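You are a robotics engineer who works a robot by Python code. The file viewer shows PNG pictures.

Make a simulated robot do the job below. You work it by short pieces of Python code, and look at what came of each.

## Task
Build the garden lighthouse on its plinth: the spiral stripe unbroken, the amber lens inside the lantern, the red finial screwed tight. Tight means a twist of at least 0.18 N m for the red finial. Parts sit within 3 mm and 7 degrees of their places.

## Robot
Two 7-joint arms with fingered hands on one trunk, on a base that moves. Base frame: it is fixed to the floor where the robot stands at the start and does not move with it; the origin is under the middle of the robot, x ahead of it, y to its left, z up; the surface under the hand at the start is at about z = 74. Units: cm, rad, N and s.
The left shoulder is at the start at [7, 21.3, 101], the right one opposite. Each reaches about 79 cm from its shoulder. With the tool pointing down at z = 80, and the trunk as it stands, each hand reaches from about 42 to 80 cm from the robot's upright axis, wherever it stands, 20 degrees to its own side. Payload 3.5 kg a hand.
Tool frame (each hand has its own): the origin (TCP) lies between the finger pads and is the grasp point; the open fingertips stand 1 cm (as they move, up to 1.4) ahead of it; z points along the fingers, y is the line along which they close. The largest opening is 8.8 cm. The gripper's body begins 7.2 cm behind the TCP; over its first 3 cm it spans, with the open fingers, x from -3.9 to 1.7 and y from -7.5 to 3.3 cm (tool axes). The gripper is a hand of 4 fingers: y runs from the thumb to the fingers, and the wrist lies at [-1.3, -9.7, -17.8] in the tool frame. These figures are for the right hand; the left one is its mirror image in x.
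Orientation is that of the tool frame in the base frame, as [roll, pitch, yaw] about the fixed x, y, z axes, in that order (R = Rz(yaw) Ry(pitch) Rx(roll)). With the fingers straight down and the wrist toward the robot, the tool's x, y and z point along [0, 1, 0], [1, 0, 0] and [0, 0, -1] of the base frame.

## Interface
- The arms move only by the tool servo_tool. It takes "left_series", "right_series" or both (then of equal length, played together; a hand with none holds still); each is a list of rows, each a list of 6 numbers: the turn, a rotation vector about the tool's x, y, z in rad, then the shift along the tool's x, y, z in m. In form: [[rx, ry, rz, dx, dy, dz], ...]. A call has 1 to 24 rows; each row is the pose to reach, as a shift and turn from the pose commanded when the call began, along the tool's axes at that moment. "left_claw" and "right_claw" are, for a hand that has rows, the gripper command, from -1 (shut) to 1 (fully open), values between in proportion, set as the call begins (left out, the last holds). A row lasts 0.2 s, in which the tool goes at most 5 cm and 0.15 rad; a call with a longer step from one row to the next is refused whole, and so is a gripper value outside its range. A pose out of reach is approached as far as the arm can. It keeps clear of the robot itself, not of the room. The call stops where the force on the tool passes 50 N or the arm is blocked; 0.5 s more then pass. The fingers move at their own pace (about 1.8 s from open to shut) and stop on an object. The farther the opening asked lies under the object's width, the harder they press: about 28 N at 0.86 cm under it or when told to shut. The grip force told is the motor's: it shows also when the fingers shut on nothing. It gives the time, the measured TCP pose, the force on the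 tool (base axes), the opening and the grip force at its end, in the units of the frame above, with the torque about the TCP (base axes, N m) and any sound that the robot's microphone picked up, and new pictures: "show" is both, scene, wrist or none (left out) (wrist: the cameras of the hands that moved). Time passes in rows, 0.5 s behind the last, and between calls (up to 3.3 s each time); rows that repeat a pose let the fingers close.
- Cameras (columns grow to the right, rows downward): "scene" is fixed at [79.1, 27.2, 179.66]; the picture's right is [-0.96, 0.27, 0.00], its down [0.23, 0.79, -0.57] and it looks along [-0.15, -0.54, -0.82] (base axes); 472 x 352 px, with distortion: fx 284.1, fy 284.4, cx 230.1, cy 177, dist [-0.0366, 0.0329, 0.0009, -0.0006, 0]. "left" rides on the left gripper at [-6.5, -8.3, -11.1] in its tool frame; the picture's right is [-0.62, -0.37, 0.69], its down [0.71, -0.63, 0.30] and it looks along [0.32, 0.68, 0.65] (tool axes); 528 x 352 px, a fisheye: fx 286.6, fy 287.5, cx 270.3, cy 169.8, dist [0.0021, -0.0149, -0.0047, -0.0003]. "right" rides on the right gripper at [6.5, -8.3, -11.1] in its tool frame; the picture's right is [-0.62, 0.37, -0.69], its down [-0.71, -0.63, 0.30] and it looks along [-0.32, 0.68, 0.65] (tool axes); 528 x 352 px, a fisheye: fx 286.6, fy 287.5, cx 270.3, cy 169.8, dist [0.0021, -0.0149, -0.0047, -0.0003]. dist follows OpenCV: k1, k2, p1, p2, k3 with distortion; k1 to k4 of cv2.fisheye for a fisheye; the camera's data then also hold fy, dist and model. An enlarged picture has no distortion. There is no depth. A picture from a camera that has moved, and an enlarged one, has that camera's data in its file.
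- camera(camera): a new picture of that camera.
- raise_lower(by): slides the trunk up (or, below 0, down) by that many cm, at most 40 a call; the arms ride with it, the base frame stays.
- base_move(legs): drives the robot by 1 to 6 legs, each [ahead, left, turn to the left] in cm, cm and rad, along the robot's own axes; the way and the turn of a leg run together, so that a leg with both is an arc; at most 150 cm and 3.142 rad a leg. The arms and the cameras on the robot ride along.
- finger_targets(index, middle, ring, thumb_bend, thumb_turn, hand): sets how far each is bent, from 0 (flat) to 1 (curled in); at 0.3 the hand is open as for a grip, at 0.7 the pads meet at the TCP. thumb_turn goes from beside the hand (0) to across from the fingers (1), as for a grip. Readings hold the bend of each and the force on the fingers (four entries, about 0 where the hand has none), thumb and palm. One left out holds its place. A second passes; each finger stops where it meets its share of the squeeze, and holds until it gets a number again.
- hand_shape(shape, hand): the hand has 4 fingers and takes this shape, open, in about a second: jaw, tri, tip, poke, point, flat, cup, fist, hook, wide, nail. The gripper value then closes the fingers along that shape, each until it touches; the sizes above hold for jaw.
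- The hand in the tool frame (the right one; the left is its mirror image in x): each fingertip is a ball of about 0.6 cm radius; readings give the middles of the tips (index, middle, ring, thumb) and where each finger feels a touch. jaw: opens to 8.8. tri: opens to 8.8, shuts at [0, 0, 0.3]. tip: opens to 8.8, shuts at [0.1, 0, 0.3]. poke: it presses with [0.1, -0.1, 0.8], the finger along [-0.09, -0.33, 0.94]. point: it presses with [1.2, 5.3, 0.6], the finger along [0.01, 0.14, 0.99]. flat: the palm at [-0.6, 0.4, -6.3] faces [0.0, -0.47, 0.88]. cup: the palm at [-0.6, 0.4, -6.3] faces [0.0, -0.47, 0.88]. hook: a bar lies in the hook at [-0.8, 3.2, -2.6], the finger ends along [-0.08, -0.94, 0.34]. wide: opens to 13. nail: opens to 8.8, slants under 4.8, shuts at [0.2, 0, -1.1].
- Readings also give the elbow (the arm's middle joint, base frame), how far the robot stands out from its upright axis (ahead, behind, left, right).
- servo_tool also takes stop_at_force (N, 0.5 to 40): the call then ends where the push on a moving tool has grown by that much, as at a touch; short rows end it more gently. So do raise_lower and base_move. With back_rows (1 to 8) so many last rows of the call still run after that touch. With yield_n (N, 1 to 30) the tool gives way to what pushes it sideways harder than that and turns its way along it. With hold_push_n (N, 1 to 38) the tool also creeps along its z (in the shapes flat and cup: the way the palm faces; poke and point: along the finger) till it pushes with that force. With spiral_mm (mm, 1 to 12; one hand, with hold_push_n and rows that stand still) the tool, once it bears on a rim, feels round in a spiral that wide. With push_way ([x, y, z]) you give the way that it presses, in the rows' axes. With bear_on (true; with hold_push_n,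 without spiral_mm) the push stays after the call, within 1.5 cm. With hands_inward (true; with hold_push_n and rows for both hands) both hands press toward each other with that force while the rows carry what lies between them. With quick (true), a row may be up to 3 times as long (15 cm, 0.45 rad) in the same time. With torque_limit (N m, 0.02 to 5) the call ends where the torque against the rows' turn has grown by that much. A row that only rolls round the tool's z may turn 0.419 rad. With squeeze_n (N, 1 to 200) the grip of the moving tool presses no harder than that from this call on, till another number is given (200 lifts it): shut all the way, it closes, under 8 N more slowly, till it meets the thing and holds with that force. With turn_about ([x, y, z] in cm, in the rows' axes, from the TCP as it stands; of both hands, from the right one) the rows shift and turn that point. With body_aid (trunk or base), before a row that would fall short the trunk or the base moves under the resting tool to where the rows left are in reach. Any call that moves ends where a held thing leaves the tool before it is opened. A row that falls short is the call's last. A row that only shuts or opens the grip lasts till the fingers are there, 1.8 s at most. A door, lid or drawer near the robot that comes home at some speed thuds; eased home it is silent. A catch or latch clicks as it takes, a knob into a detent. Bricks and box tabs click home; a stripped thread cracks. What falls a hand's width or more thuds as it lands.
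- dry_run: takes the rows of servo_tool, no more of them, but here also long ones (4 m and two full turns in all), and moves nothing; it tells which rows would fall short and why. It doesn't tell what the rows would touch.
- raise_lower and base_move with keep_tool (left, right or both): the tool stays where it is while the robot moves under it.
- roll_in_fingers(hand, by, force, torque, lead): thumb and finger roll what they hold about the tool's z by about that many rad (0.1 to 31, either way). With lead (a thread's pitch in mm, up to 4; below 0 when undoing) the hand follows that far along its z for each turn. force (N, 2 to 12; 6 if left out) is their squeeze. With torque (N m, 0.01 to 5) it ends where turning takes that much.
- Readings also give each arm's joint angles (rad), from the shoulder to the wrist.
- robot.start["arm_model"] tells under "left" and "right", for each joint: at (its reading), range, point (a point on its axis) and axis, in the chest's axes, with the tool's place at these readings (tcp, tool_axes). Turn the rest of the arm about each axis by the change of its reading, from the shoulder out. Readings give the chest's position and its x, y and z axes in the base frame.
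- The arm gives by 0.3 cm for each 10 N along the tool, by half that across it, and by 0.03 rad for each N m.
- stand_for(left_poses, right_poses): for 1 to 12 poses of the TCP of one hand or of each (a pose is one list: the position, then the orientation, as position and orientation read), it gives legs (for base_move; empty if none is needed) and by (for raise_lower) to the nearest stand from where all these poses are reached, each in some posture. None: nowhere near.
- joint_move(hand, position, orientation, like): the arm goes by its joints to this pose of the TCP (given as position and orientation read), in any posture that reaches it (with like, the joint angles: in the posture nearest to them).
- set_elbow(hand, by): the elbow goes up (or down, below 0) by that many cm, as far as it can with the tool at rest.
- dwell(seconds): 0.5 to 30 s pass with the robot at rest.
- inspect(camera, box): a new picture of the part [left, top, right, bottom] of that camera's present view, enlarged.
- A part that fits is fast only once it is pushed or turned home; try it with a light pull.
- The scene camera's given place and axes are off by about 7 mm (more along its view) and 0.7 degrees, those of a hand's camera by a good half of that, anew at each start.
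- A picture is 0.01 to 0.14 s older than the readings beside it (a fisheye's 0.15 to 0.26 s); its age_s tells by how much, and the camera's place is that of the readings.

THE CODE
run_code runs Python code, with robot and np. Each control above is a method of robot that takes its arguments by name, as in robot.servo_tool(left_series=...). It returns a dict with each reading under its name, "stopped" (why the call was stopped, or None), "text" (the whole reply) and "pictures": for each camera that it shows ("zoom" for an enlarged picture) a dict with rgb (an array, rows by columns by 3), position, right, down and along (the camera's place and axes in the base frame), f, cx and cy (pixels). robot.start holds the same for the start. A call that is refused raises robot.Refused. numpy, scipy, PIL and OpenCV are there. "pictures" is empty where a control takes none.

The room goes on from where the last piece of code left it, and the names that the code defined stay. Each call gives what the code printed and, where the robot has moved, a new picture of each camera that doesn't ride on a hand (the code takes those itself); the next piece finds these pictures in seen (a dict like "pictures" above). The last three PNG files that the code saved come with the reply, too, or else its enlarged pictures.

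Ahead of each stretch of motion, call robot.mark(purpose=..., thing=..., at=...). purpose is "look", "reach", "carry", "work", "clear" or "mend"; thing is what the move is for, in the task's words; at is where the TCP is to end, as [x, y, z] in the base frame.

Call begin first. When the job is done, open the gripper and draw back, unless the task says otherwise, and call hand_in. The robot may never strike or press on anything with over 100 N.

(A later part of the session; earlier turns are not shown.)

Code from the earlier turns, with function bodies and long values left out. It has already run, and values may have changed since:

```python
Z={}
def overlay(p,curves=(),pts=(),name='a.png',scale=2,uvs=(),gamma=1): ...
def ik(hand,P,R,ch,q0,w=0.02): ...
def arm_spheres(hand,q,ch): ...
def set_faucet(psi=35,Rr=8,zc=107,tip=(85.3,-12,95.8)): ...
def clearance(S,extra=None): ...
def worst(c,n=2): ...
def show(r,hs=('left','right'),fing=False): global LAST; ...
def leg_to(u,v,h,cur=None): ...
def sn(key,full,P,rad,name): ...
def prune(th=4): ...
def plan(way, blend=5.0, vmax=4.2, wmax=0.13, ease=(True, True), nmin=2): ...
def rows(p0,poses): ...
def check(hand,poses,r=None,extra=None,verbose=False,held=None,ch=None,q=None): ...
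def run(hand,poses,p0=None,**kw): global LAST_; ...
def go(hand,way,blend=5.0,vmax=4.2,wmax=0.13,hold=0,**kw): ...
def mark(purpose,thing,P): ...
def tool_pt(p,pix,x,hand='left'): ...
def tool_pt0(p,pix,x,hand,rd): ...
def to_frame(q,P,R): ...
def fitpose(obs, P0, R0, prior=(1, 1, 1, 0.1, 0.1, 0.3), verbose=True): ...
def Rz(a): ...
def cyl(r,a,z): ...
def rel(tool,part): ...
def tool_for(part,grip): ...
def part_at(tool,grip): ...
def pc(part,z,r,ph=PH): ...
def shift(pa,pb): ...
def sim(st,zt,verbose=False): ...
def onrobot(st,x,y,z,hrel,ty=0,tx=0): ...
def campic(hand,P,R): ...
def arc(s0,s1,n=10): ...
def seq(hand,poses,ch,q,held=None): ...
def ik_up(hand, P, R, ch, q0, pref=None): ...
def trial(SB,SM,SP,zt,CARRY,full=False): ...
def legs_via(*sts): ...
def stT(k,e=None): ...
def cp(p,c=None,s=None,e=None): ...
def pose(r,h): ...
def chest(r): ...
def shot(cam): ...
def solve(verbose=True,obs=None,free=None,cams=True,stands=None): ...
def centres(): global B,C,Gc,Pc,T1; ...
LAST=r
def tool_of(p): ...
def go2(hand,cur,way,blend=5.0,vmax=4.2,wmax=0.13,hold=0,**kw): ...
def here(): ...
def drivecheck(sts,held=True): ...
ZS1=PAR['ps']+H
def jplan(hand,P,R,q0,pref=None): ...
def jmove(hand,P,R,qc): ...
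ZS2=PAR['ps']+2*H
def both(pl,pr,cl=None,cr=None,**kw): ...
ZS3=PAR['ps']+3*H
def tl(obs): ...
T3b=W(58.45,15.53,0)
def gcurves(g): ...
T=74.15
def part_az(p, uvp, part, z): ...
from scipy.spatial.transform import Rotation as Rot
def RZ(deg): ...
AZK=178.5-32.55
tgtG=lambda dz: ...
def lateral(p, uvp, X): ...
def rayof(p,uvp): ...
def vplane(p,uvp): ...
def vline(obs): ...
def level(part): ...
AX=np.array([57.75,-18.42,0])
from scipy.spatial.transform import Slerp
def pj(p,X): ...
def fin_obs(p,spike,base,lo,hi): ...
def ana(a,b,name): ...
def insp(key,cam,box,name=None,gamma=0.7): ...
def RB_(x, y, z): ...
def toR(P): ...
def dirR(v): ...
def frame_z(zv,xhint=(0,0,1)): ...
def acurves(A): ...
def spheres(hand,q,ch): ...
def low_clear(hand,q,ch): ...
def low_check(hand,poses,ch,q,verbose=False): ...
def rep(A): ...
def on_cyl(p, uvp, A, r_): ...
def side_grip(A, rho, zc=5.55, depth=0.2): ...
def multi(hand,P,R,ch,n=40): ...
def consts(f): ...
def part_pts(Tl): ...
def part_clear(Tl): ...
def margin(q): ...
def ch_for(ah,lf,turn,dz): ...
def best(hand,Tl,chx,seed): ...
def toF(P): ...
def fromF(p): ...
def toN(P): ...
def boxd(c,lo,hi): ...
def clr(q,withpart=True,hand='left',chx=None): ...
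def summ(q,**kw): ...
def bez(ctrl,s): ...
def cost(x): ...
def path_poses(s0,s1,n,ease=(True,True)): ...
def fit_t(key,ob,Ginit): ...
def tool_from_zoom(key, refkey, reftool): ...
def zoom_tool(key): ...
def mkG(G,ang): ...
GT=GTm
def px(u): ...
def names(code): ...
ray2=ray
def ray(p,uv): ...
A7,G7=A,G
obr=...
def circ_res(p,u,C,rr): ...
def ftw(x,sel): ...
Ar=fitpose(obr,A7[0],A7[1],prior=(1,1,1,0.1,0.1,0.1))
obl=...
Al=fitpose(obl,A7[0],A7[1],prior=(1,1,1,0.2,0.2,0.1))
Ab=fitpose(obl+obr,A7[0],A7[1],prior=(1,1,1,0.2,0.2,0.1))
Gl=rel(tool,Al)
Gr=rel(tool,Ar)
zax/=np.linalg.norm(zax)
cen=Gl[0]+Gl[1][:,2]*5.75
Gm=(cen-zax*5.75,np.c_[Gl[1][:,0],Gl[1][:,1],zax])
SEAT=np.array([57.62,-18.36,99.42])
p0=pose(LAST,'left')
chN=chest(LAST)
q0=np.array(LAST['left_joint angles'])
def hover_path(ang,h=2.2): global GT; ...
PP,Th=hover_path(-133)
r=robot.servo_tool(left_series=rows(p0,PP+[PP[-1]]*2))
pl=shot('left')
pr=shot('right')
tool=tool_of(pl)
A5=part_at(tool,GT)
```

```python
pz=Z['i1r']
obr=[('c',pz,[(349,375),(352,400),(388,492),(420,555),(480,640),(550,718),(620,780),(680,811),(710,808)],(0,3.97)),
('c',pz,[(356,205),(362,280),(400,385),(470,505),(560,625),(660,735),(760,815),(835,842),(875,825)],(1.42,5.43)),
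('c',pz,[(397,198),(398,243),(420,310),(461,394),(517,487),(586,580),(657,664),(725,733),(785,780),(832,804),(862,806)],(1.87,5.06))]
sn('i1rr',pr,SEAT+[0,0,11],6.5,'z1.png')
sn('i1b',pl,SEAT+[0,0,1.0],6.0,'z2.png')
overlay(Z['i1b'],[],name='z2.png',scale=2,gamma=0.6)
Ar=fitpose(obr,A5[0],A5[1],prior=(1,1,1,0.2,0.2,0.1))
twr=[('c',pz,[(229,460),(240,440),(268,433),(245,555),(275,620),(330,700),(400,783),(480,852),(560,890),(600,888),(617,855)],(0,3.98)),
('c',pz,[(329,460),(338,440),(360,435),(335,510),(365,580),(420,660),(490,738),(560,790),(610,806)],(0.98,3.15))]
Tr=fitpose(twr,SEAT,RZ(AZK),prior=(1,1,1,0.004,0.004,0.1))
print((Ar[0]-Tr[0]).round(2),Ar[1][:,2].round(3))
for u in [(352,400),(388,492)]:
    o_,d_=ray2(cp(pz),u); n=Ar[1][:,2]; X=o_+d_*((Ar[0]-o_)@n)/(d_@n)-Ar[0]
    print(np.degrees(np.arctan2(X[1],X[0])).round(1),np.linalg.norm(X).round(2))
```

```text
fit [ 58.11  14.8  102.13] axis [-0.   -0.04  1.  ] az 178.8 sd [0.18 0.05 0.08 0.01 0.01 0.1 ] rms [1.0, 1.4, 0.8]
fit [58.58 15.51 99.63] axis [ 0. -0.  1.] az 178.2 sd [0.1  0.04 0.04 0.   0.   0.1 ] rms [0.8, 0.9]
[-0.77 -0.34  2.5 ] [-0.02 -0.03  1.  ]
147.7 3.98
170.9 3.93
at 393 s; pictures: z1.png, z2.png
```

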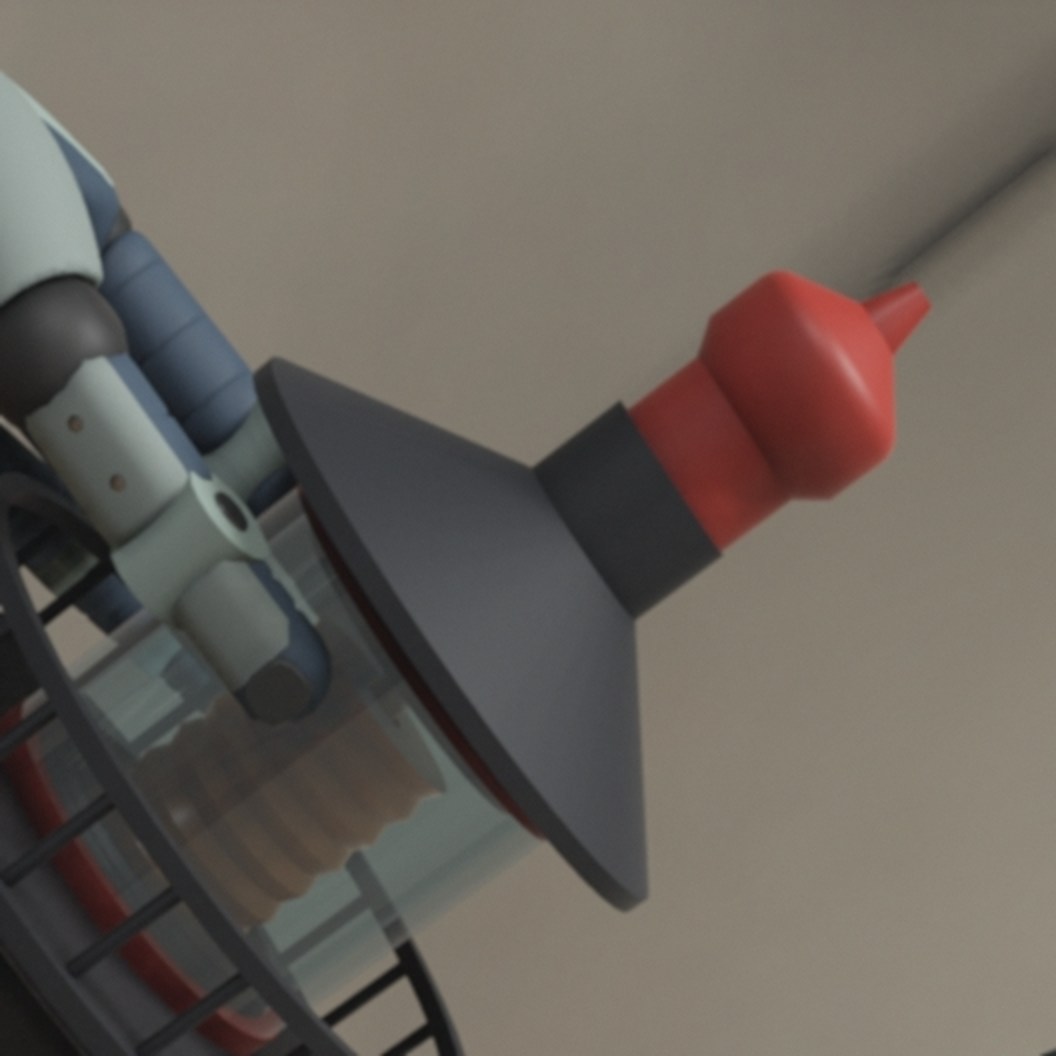

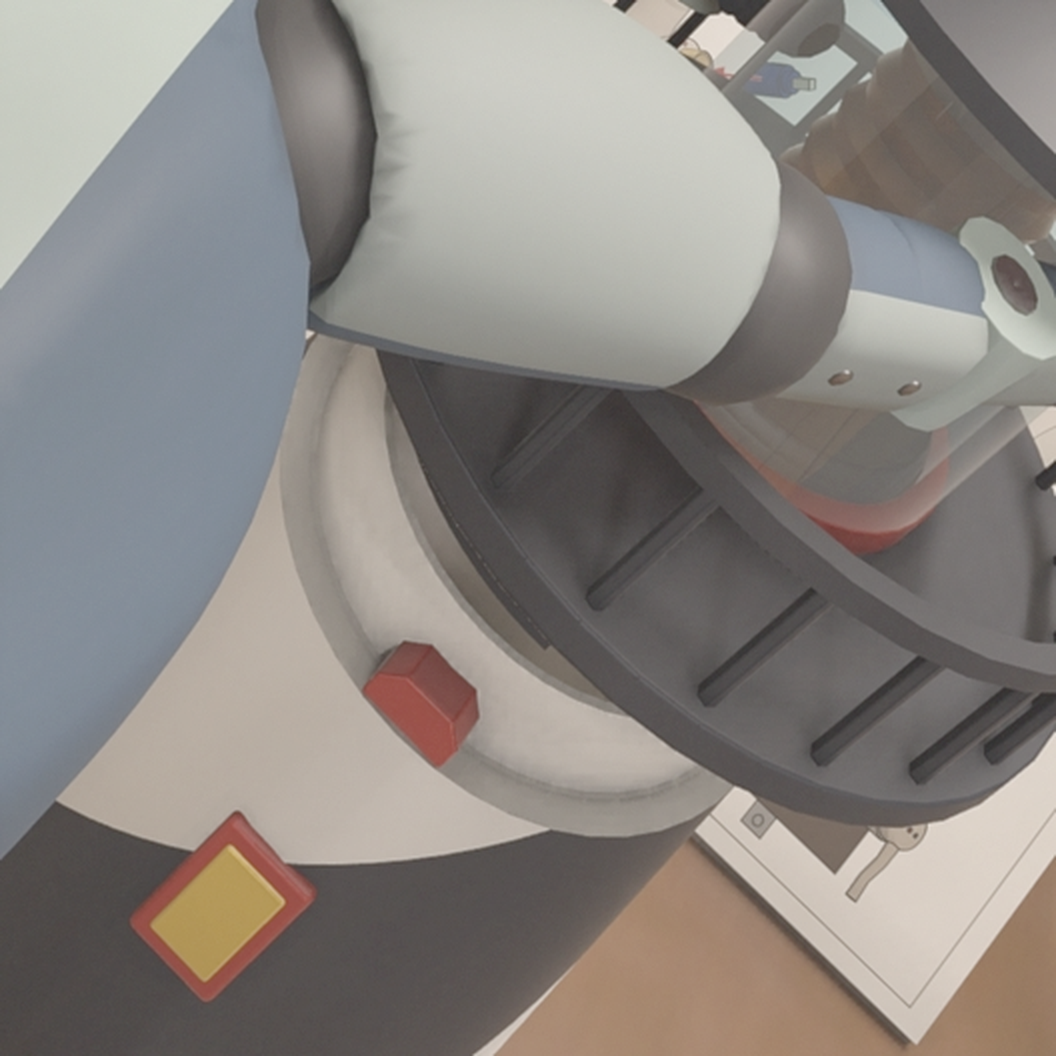

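```python
pz=Z['i1b']
obl=[('c',pz,[(378,350),(420,455),(480,555),(560,655),(650,735),(750,795),(850,824),(940,822),(1010,785)],(1.42,5.43)),
('c',pz,[(497,483),(597,607),(707,702),(820,762),(918,780),(992,757)],(1.87,5.06)),
('c',pz,[(440,510),(490,590),(547,648)],(0,3.97)),
('c',Z['i1'],[(380,340),(400,395),(440,455),(500,520),(570,580),(650,617)],(7.3,4.28)),
('c',Z['i1'],[(612,305),(645,338),(682,372)],(10.93,1.19)),('p',Z['i1'],(786,201),(0,0,14.6))]
twl=[('c',pz,[(300,370),(281,460),(292,555),(330,640),(365,690),(440,767),(530,818),(620,836),(700,815)],(0,3.98)),
('c',pz,[(387,420),(400,490),(440,570),(500,640),(570,693),(620,712)],(0.98,3.15))]
obr2=obr+[('c',Z['i1rr'],[(254,380),(290,470),(350,575),(430,690),(520,805),(620,910)],(7.3,4.28)),('c',Z['i1rr'],[(622,402),(668,478),(721,552)],(10.93,1.19)),('p',Z['i1rr'],(924,294),(0,0,14.6))]
Al=fitpose(obl,A5[0],A5[1],prior=(1,1,1,0.2,0.2,0.1)); Tl_=fitpose(twl,SEAT,RZ(AZK),prior=(1,1,1,0.004,0.004,0.1))
Ar=fitpose(obr2,A5[0],A5[1],prior=(1,1,1,0.2,0.2,0.1))
print('left ',(Al[0]-Tl_[0]).round(2),Al[1][:,2].round(3))
print('right',(Ar[0]-Tr[0]).round(2),Ar[1][:,2].round(3))
def azon(p,u,C,n):
    o_,d_=ray2(cp(p),u); X=o_+d_*((C-o_)@n)/(d_@n)-C
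    return round(float(np.degrees(np.arctan2(X[1],X[0]))),1),round(float(np.linalg.norm(X)),2)
ez=np.array([0,0,1.])
print('key L',[azon(pz,u,Tl_[0],ez) for u in [(364,690),(440,767)]],'notch L',azon(pz,(547,648),Al[0],Al[1][:,2]))
print('posts L',[azon(pz,u,Al[0]+1.87*Al[1][:,2],Al[1][:,2]) for u in obl[1][2]])
print('notch R',[azon(Z['i1r'],u,Ar[0],Ar[1][:,2]) for u in [(352,400),(388,492)]],'key R',[azon(Z['i1r'],u,Tr[0],ez) for u in [(231,482),(241,533)]])
print('posts R',[azon(Z['i1r'],u,Ar[0]+1.87*Ar[1][:,2],Ar[1][:,2]) for u in obr[2][2][:7]])
for p_ in (pl,pr):
    v=SEAT-p_['position']; print((v/np.linalg.norm(v)).round(2),np.linalg.norm(v).round(1))
```

```text
fit [ 58.37  15.21 101.73] axis [ 0.02 -0.    1.  ] az 177.5 sd [0.02 0.03 0.02 0.   0.   0.1 ] rms [1.5, 3.3, 1.1, 1.4, 0.2, 0.6]
fit [58.6  15.48 99.39] axis [0. 0. 1.] az 178.4 sd [0.06 0.05 0.09 0.   0.   0.1 ] rms [0.9, 1.0]
fit [ 58.45  15.21 101.86] axis [ 0.01 -0.02  1.  ] az 178.2 sd [0.05 0.03 0.02 0.   0.   0.1 ] rms [1.1, 2.1, 1.0, 1.0, 2.1, 1.0]
left  [-0.34 -0.09  2.33] [ 0.01 -0.01  1.  ]
right [-0.26 -0.18  2.23] [-0.   -0.02  1.  ]
key L [(137.2, 3.94), (154.1, 3.93)] notch L (147.1, 3.95)
posts L [(128.8, 5.2), (144.4, 5.18), (159.1, 5.18), (174.0, 5.18), (-171.4, 5.16), (-156.4, 5.11)]
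notch R [(145.0, 3.96), (169.5, 3.91)] key R [(138.2, 3.91), (154.9, 3.9)]
posts R [(126.4, 5.14), (142.0, 5.09), (157.5, 5.05), (173.2, 5.03), (-171.2, 5.05), (-155.6, 5.0), (-140.2, 5.02)]
[ 0.56 -0.49 -0.67] 20.5
[ 0.87  0.35 -0.34] 41.4
at 393 s; pictures: none, as the robot has not moved
```

```python
axn=(Al[1][:,2]+Ar[1][:,2])/2; axn/=np.linalg.norm(axn)
off=np.array([-0.30,-0.13,2.28])
Pn=Tl_[0]+off
xn=np.array([np.cos(np.radians(158.3)),np.sin(np.radians(158.3)),0]); xn-=axn*(xn@axn); xn/=np.linalg.norm(xn)
An=(Pn,np.c_[xn,np.cross(axn,xn),axn])
p0=tool
GT=rel(p0,An)
S0=Tl_[0].copy()
def pp(dz,f):
    Rn=Slerp([0,1],Rot.from_matrix([An[1],RZ(146.0)]))(f).as_matrix()
    return tool_for((np.r_[Pn[:2]*(1-f)+S0[:2]*f,S0[2]+dz],Rn),GT)
seq=[pp(2.25,0.12),pp(2.15,0.35),pp(2.0,0.62),pp(1.8,0.87),pp(1.55,1),pp(1.3,1)]+[pp(z_,1) for z_ in (1.05,0.8,0.6,0.4,0.2,0.05,-0.1,-0.25,-0.25,-0.25)]
mark('mend','fallen lighthouse top (seat it on the tower, notches on the keys)',pp(0,1)[0])
r=robot.servo_tool(left_series=rows(p0,seq),stop_at_force=5)
show(r,('left',),True); print(r.get('left_mean force'))
print(part_at(pose(r,'left'),GT)[0]-S0)
```

```text
t 396.1 stopped: stopped in row 16 (left hand): the held thing left the tool; the commanded pose is now the measured one base [ 9.39 15.9 ] 14.6 chest z 119.41 {}
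  left uv [ 57.49  16.61 105.23] hd 33.2 z [ 0.54 -0.84  0.08] F [-0.6, 0.7, 0.0] M [0.01, -0.05, 0.03] w 2.35 grip 0.5 q [0.625, 0.351, 1.758, 2.028, -0.747, 0.559, -1.203] elb [26.06 49.61 96.63]
   tips [[-0.66, 2.81, 0.72], [1.05, 2.8, 0.66], [2.7, 8.25, -1.98], [0.25, -0.88, 0.4]] bend [0.46, 0.49, 0.0, 0.74, 1.0] ff [0.1, 1.5, 0.0, 0.0, 0.0, 0.1] {'left_touch': [None, [1.46, 3.97, -0.66], None, None]}
[-0.29, 1.25, 2.68]
[0.12 0.42 0.1 ]
at 396 s; pictures: scene
```

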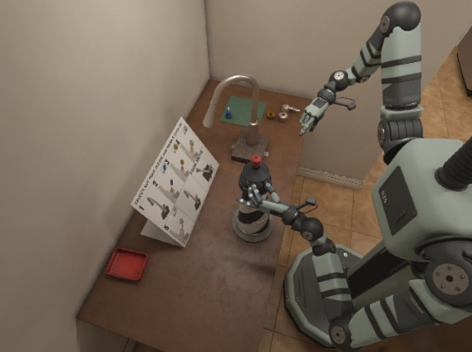

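```python
pl=shot('left'); pr=shot('right'); tool=tool_of(pl)
sn('j1r',pr,SEAT+[0,0,1.5],6.0,'z2.png')
overlay(Z['j1r'],[],name='z2.png',scale=2,gamma=0.45)
sn('j1',pl,SEAT+[0,0,6],9.5,'z1.png')
overlay(Z['j1'],acurves((S0,RZ(146))),name='z1.png',scale=2,gamma=0.6)
```

```text
at 396 s; pictures: z2.png, z1.png
```

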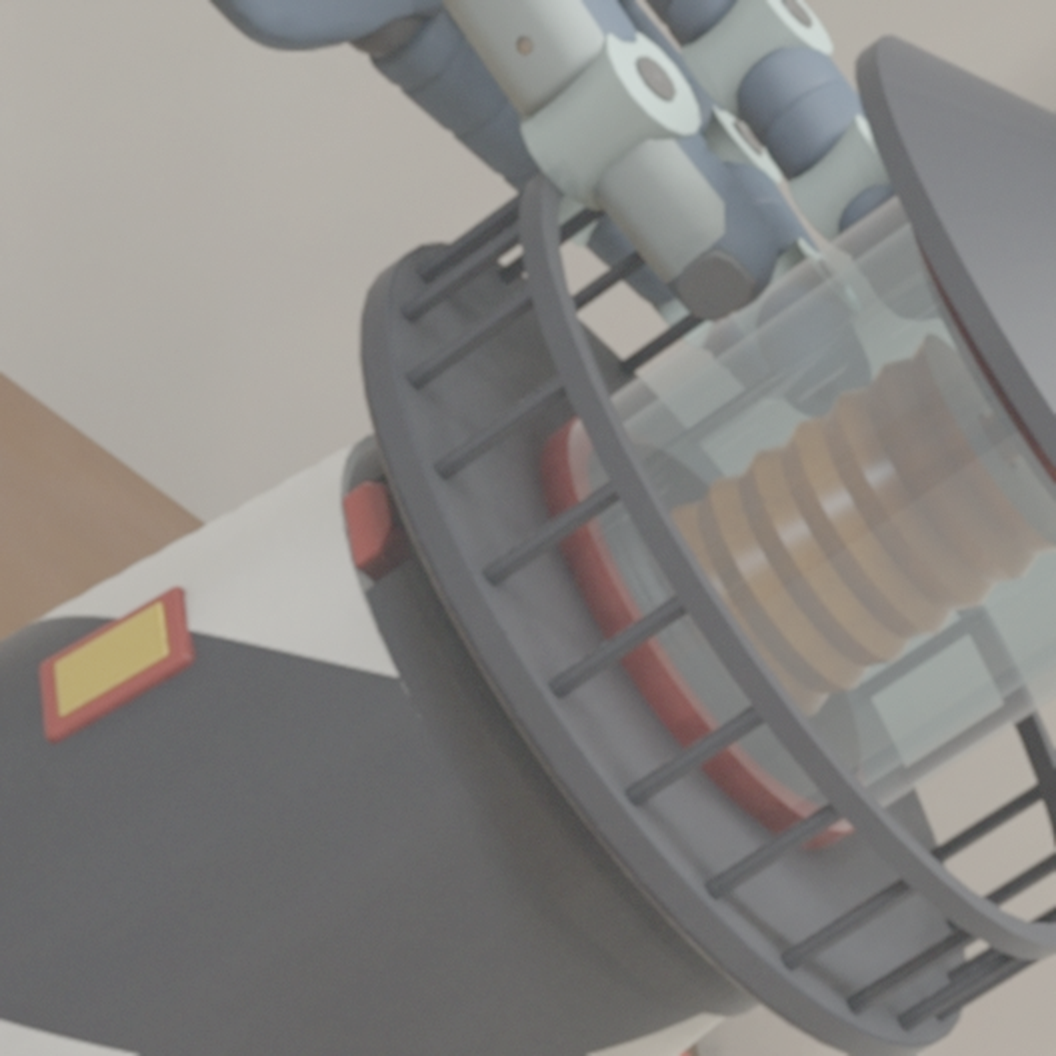

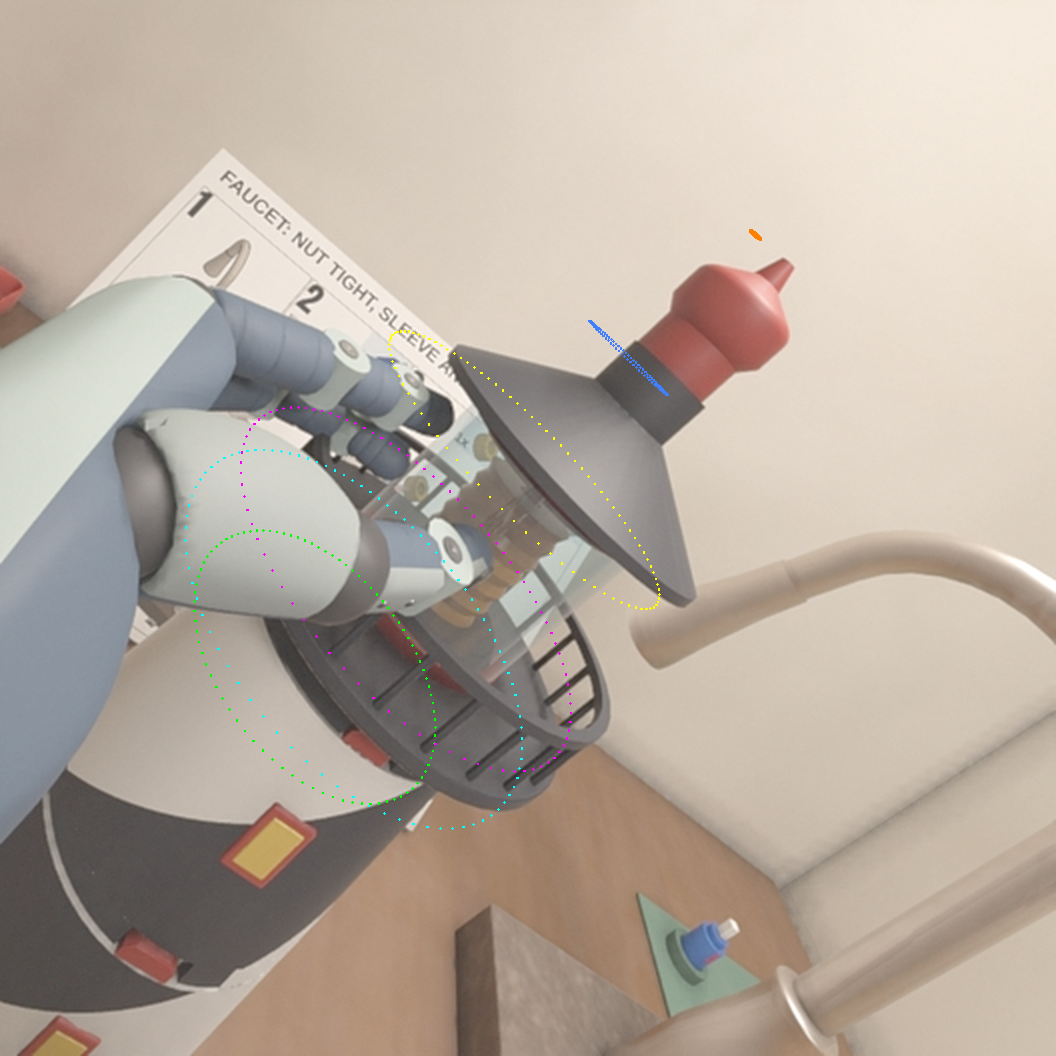

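```python
sn('k1r',pr,np.array([57.6,-18.4,93.5]),23,'z1.png')
sn('k1l',pl,np.array([57.6,-18.4,88]),13,'z2.png')
ps=shot('scene')
sn('k1s',ps,np.array([57.6,-18.4,94]),22,'z3.png')
```

```text
at 396 s; pictures: z1.png, z2.png, z3.png
```

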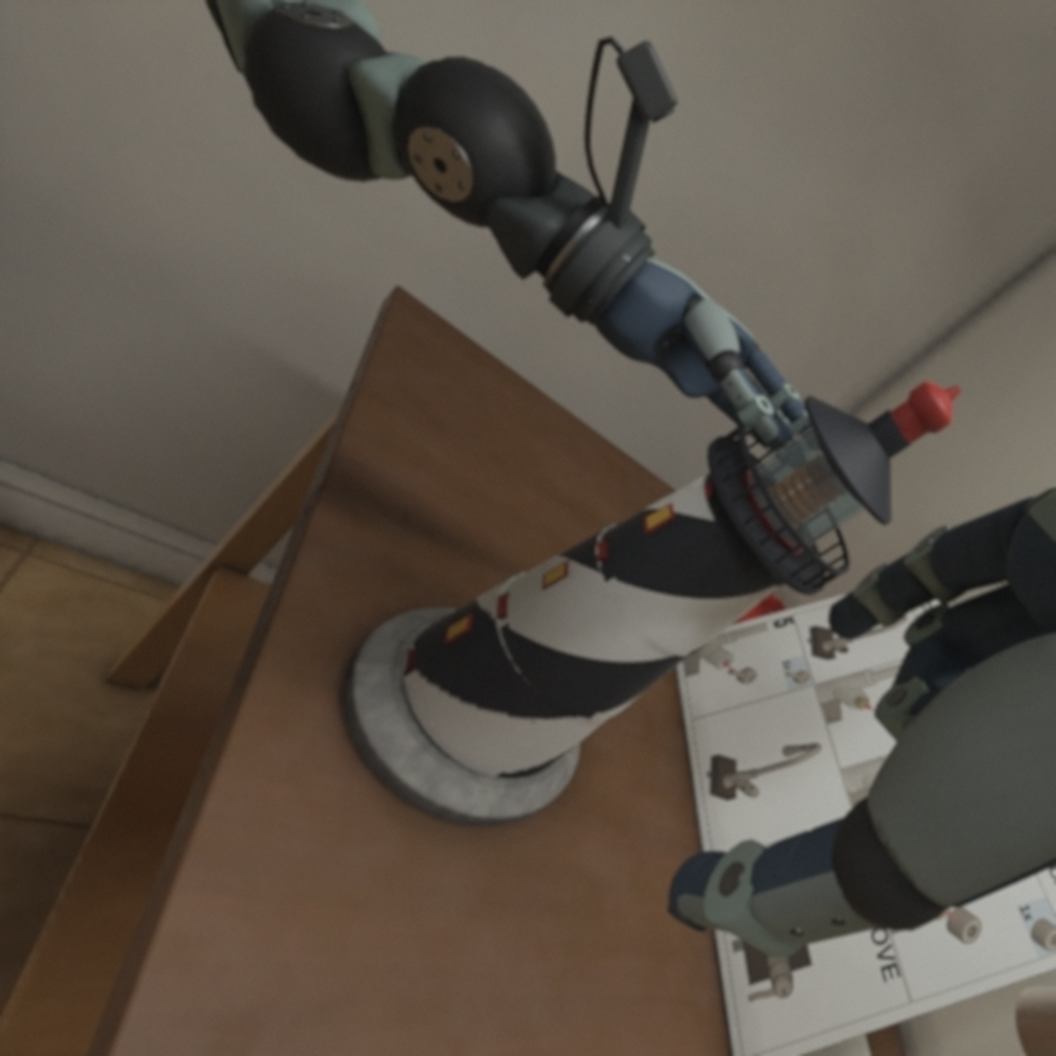

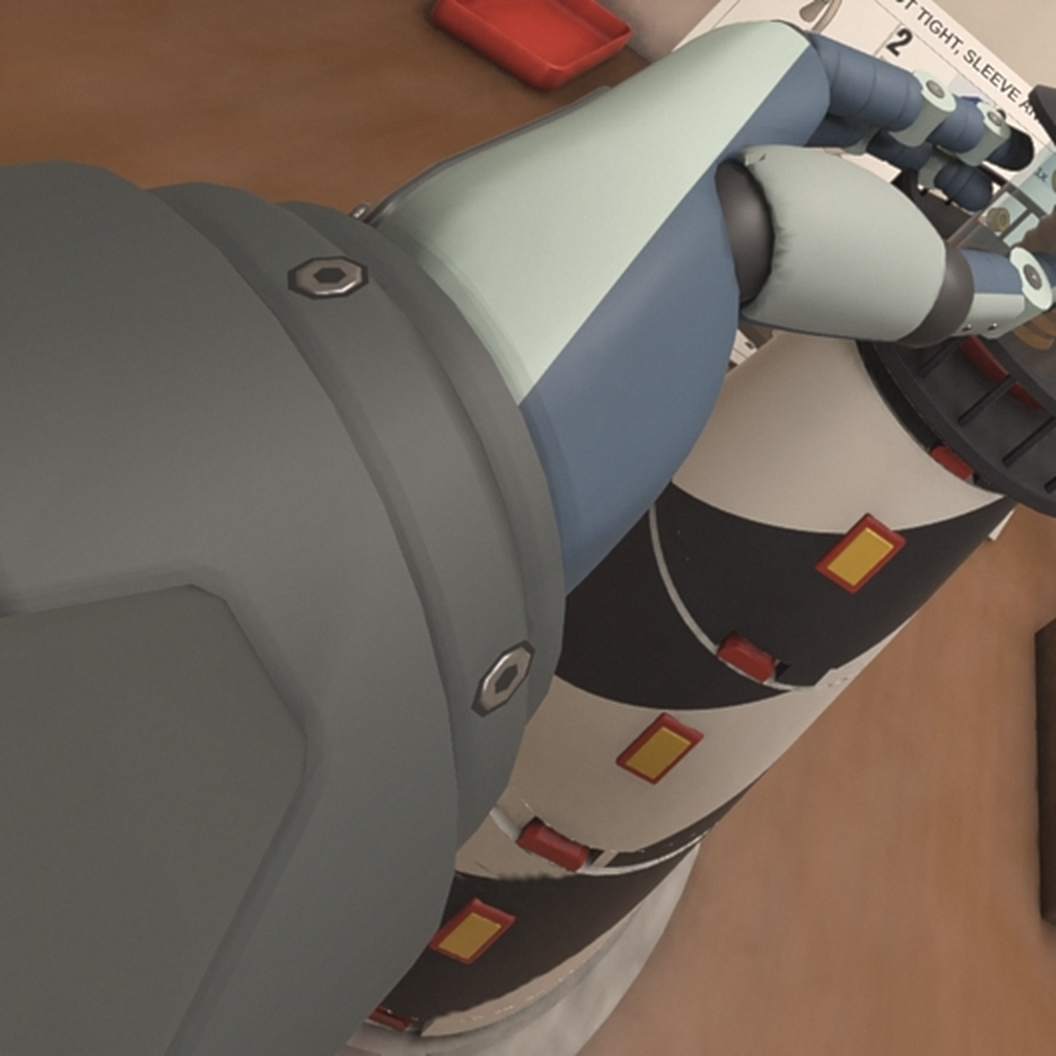

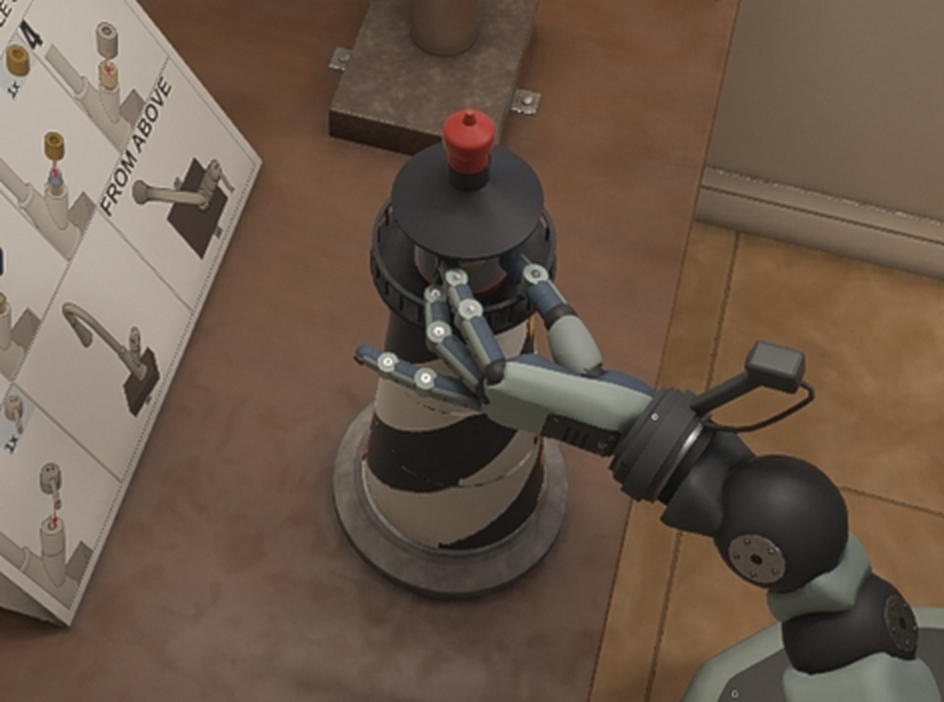

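```python
print(AX, T3b)
def ring(C,z,r_,n=90):
    a=np.linspace(0,2*np.pi,n); return np.c_[C[0]+r_*np.cos(a),C[1]+r_*np.sin(a),0*a+z]
cv_=acurves((S0,RZ(146)))
print(type(cv_[0]), [type(x) for x in cv_[0]] if isinstance(cv_[0],tuple) else np.shape(cv_[0]))
pz=Z['j1']
ob=[('c',pz,[(449,362),(480,410),(530,475),(590,540),(650,590),(685,607)],(7.3,4.28)),('c',pz,[(637,341),(670,375),(704,407)],(10.93,1.19)),('p',pz,(789,263),(0,0,14.6)),
('c',pz,[(285,628),(320,680),(370,738),(430,785),(490,809),(530,804)],(1.42,5.43)),('c',pz,[(332,652),(376,703),(424,747),(469,776),(507,787)],(1.87,5.06))]
An=fitpose(ob,S0,RZ(146),prior=(2,2,2,0.2,0.2,0.1))
print((An[0]-S0).round(2),An[1][:,2].round(3))
G_=rel(tool,An); print((G_[0]+G_[1][:,2]*5.75).round(2),G_[1][:,2].round(3))
pz=Z['k1r']
plc=[(343,700),(355,745),(400,795),(460,822),(520,818),(565,790),(578,760)]
for u in plc: 
    o_,d_=ray2(cp(pz),u); X=o_+d_*(T-o_[2])/d_[2]; print(X.round(1),np.hypot(*(X[:2]-np.array([57.9,-18.37]))).round(2))
```

```text
[ 57.75 -18.42   0.  ] [ 57.62 -18.36   0.  ]
<class 'numpy.ndarray'> (90, 3)
fit [58.63 15.46 99.5 ] axis [ 0.22 -0.16  0.96] az -177.7 sd [0.06 0.09 0.04 0.   0.   0.  ] rms [9.1, 20.0, 17.0, 11.7, 3.8]
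[ 0.01 -0.03  0.1 ] [ 0.1  -0.25  0.96]
[0.36 1.01 2.91] [-0.94  0.12  0.33]
[ 50.  -15.4  74.2] 8.47
[ 49.4 -18.5  74.2] 8.48
[ 50.6 -22.4  74.2] 8.34
[ 53.3 -25.3  74.2] 8.31
[ 57.6 -26.7  74.2] 8.3
[ 62.4 -26.1  74.2] 8.94
[ 65.1 -24.2  74.2] 9.3
at 396 s; pictures: none, as the robot has not moved
```

```python
zt=tool[1][:,2].copy(); zt[2]=0; zt/=np.linalg.norm(zt)
Rg=Rot.from_rotvec(np.cross(ez,zt)*0.1).as_matrix()@RZ(146)
An=fitpose(ob,S0+zt*1.5,Rg,prior=(2,2,2,0.2,0.2,0.1))
print((An[0]-S0).round(2),An[1][:,2].round(3))
G_=rel(tool,An); print((G_[0]+G_[1][:,2]*5.75).round(2),G_[1][:,2].round(3))
pz=Z['j1r']
obr=[('c',pz,[(362,340),(372,420),(420,545),(500,680),(610,820),(730,945),(850,1030),(910,1049),(950,1035)],(1.42,5.43)),
('c',pz,[(423,277),(408,316),(413,382),(440,470),(488,577),(555,692),(632,798),(712,890),(788,962),(853,1005),(905,1022)],(1.87,5.06)),
('c',pz,[(857,70),(875,150),(920,250),(990,375),(1050,470)],(7.3,4.28)),('p',Z['k1r'],(959,390),(0,0,14.6))]
Anr=fitpose(obr,An[0],An[1],prior=(2,2,2,0.2,0.2,0.1))
print((Anr[0]-Tr[0]).round(2),Anr[1][:,2].round(3))
cur=[ring(AX,T,8.4),ring(AX,ZS1,5.0),ring(AX,ZS2,4.5),ring(AX,ZS3,3.98)]
overlay(Z['k1r'],cur,name='z1.png',scale=2,gamma=0.7)
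overlay(Z['j1'],acurves(An),name='z2.png',scale=2,gamma=0.7)
```

```text
fit [59.55 14.22 99.81] axis [ 0.05 -0.04  1.  ] az 178.7 sd [0.02 0.05 0.01 0.   0.01 0.1 ] rms [1.1, 0.8, 1.1, 1.5, 1.3]
[ 0.12 -1.56  0.42] [ 0.02 -0.06  1.  ]
[-0.12  0.7   3.39] [-0.99  0.05  0.14]
fit [59.68 14.22 99.96] axis [ 0.04 -0.05  1.  ] az 179.5 sd [0.07 0.04 0.03 0.   0.01 0.1 ] rms [7.0, 1.9, 0.6, 0.9]
[ 0.24 -1.68  0.34] [ 0.01 -0.06  1.  ]
at 396 s; pictures: z1.png, z2.png
```

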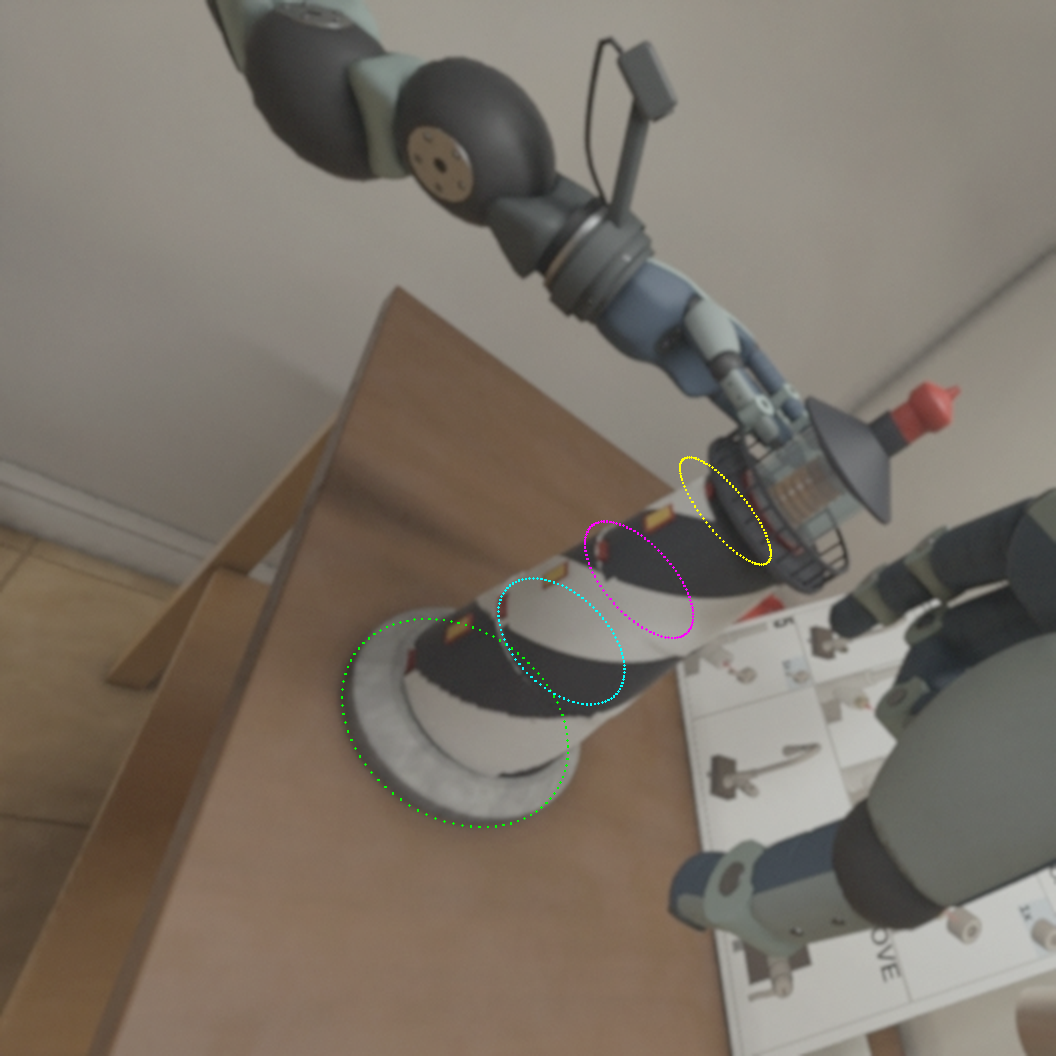

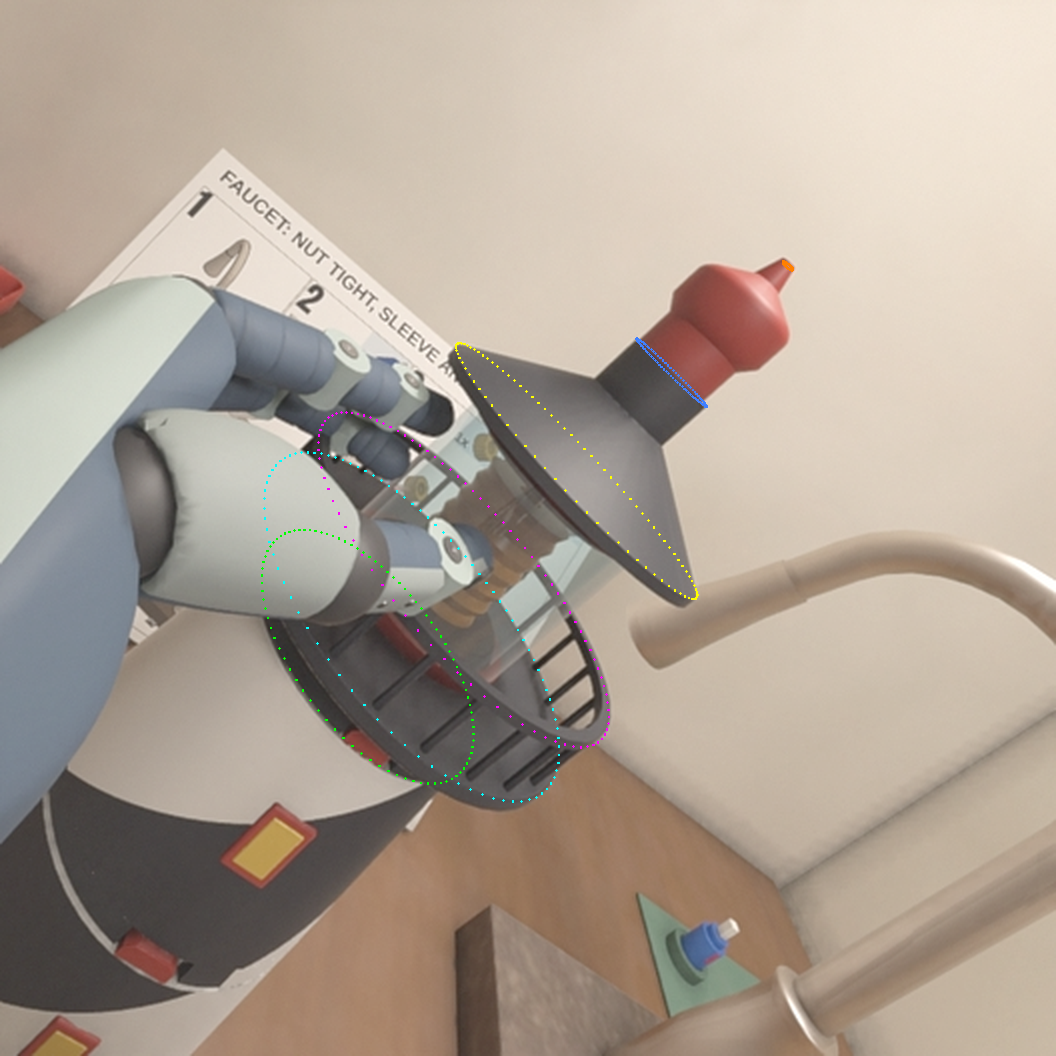

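```python
mark('mend','lighthouse (open the fingers so the stack settles upright)',pose(LAST,'left')[0])
r=robot.finger_targets(index=0.28,middle=0.28,thumb_bend=0.28,hand='left')
show(r,('left',),True)
r=robot.dwell(seconds=1.2)
show(r,('left',),True)
```

```text
t 397.4 stopped: None base [ 9.4  15.89] 14.6 chest z 119.41 {}
  left uv [ 57.5   16.56 105.28] hd 33.2 z [ 0.54 -0.84  0.08] F [-0.5, -0.4, -0.9] M [0.01, 0.0, -0.01] w 8.49 grip 0.1 q [0.625, 0.349, 1.758, 2.028, -0.747, 0.559, -1.203] elb [26.06 49.61 96.63]
   tips [[-0.52, 4.78, 0.29], [0.99, 5.18, 0.34], [2.7, 8.25, -1.98], [0.01, -5.16, 0.11]] bend [0.32, 0.28, 0.0, 0.26, 0.97] ff [0.1, 0.0, 0.0, 0.0, 0.0, 0.1] {}
t 398.6 stopped: None base [ 9.39 15.9 ] 14.6 chest z 119.41 {}
  left uv [ 57.5   16.56 105.27] hd 33.2 z [ 0.54 -0.84  0.08] F [0.2, 1.1, 0.2] M [0.0, 0.02, -0.01] w 8.57 grip 0.1 q [0.625, 0.349, 1.758, 2.028, -0.747, 0.559, -1.203] elb [26.06 49.61 96.63]
   tips [[-0.48, 4.88, 0.21], [0.91, 5.34, 0.29], [2.7, 8.25, -1.98], [-0.02, -5.24, 0.03]] bend [0.3, 0.28, 0.0, 0.21, 0.98] ff [0.0, 0.0, 0.1, 0.0, 0.0, 0.0] {}
at 399 s; pictures: scene
```

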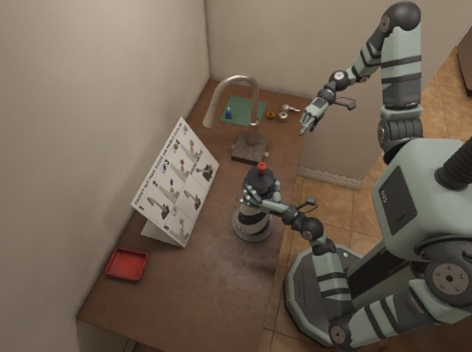

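```python
pl=shot('left'); pr=shot('right'); tool=tool_of(pl)
sn('m1',pl,SEAT+[0,0,6],9.5,'z1.png')
overlay(Z['m1'],acurves((S0,RZ(146))),name='z1.png',scale=2,gamma=0.6)
sn('m1r',pr,np.array([57.6,-18.4,93.5]),19,'z2.png')
overlay(Z['m1r'],cur,name='z2.png',scale=2,gamma=0.7)
sn('m1l',pl,np.array([57.6,-18.4,88]),13,'z3.png')
```

```text
at 399 s; pictures: z1.png, z2.png, z3.png
```

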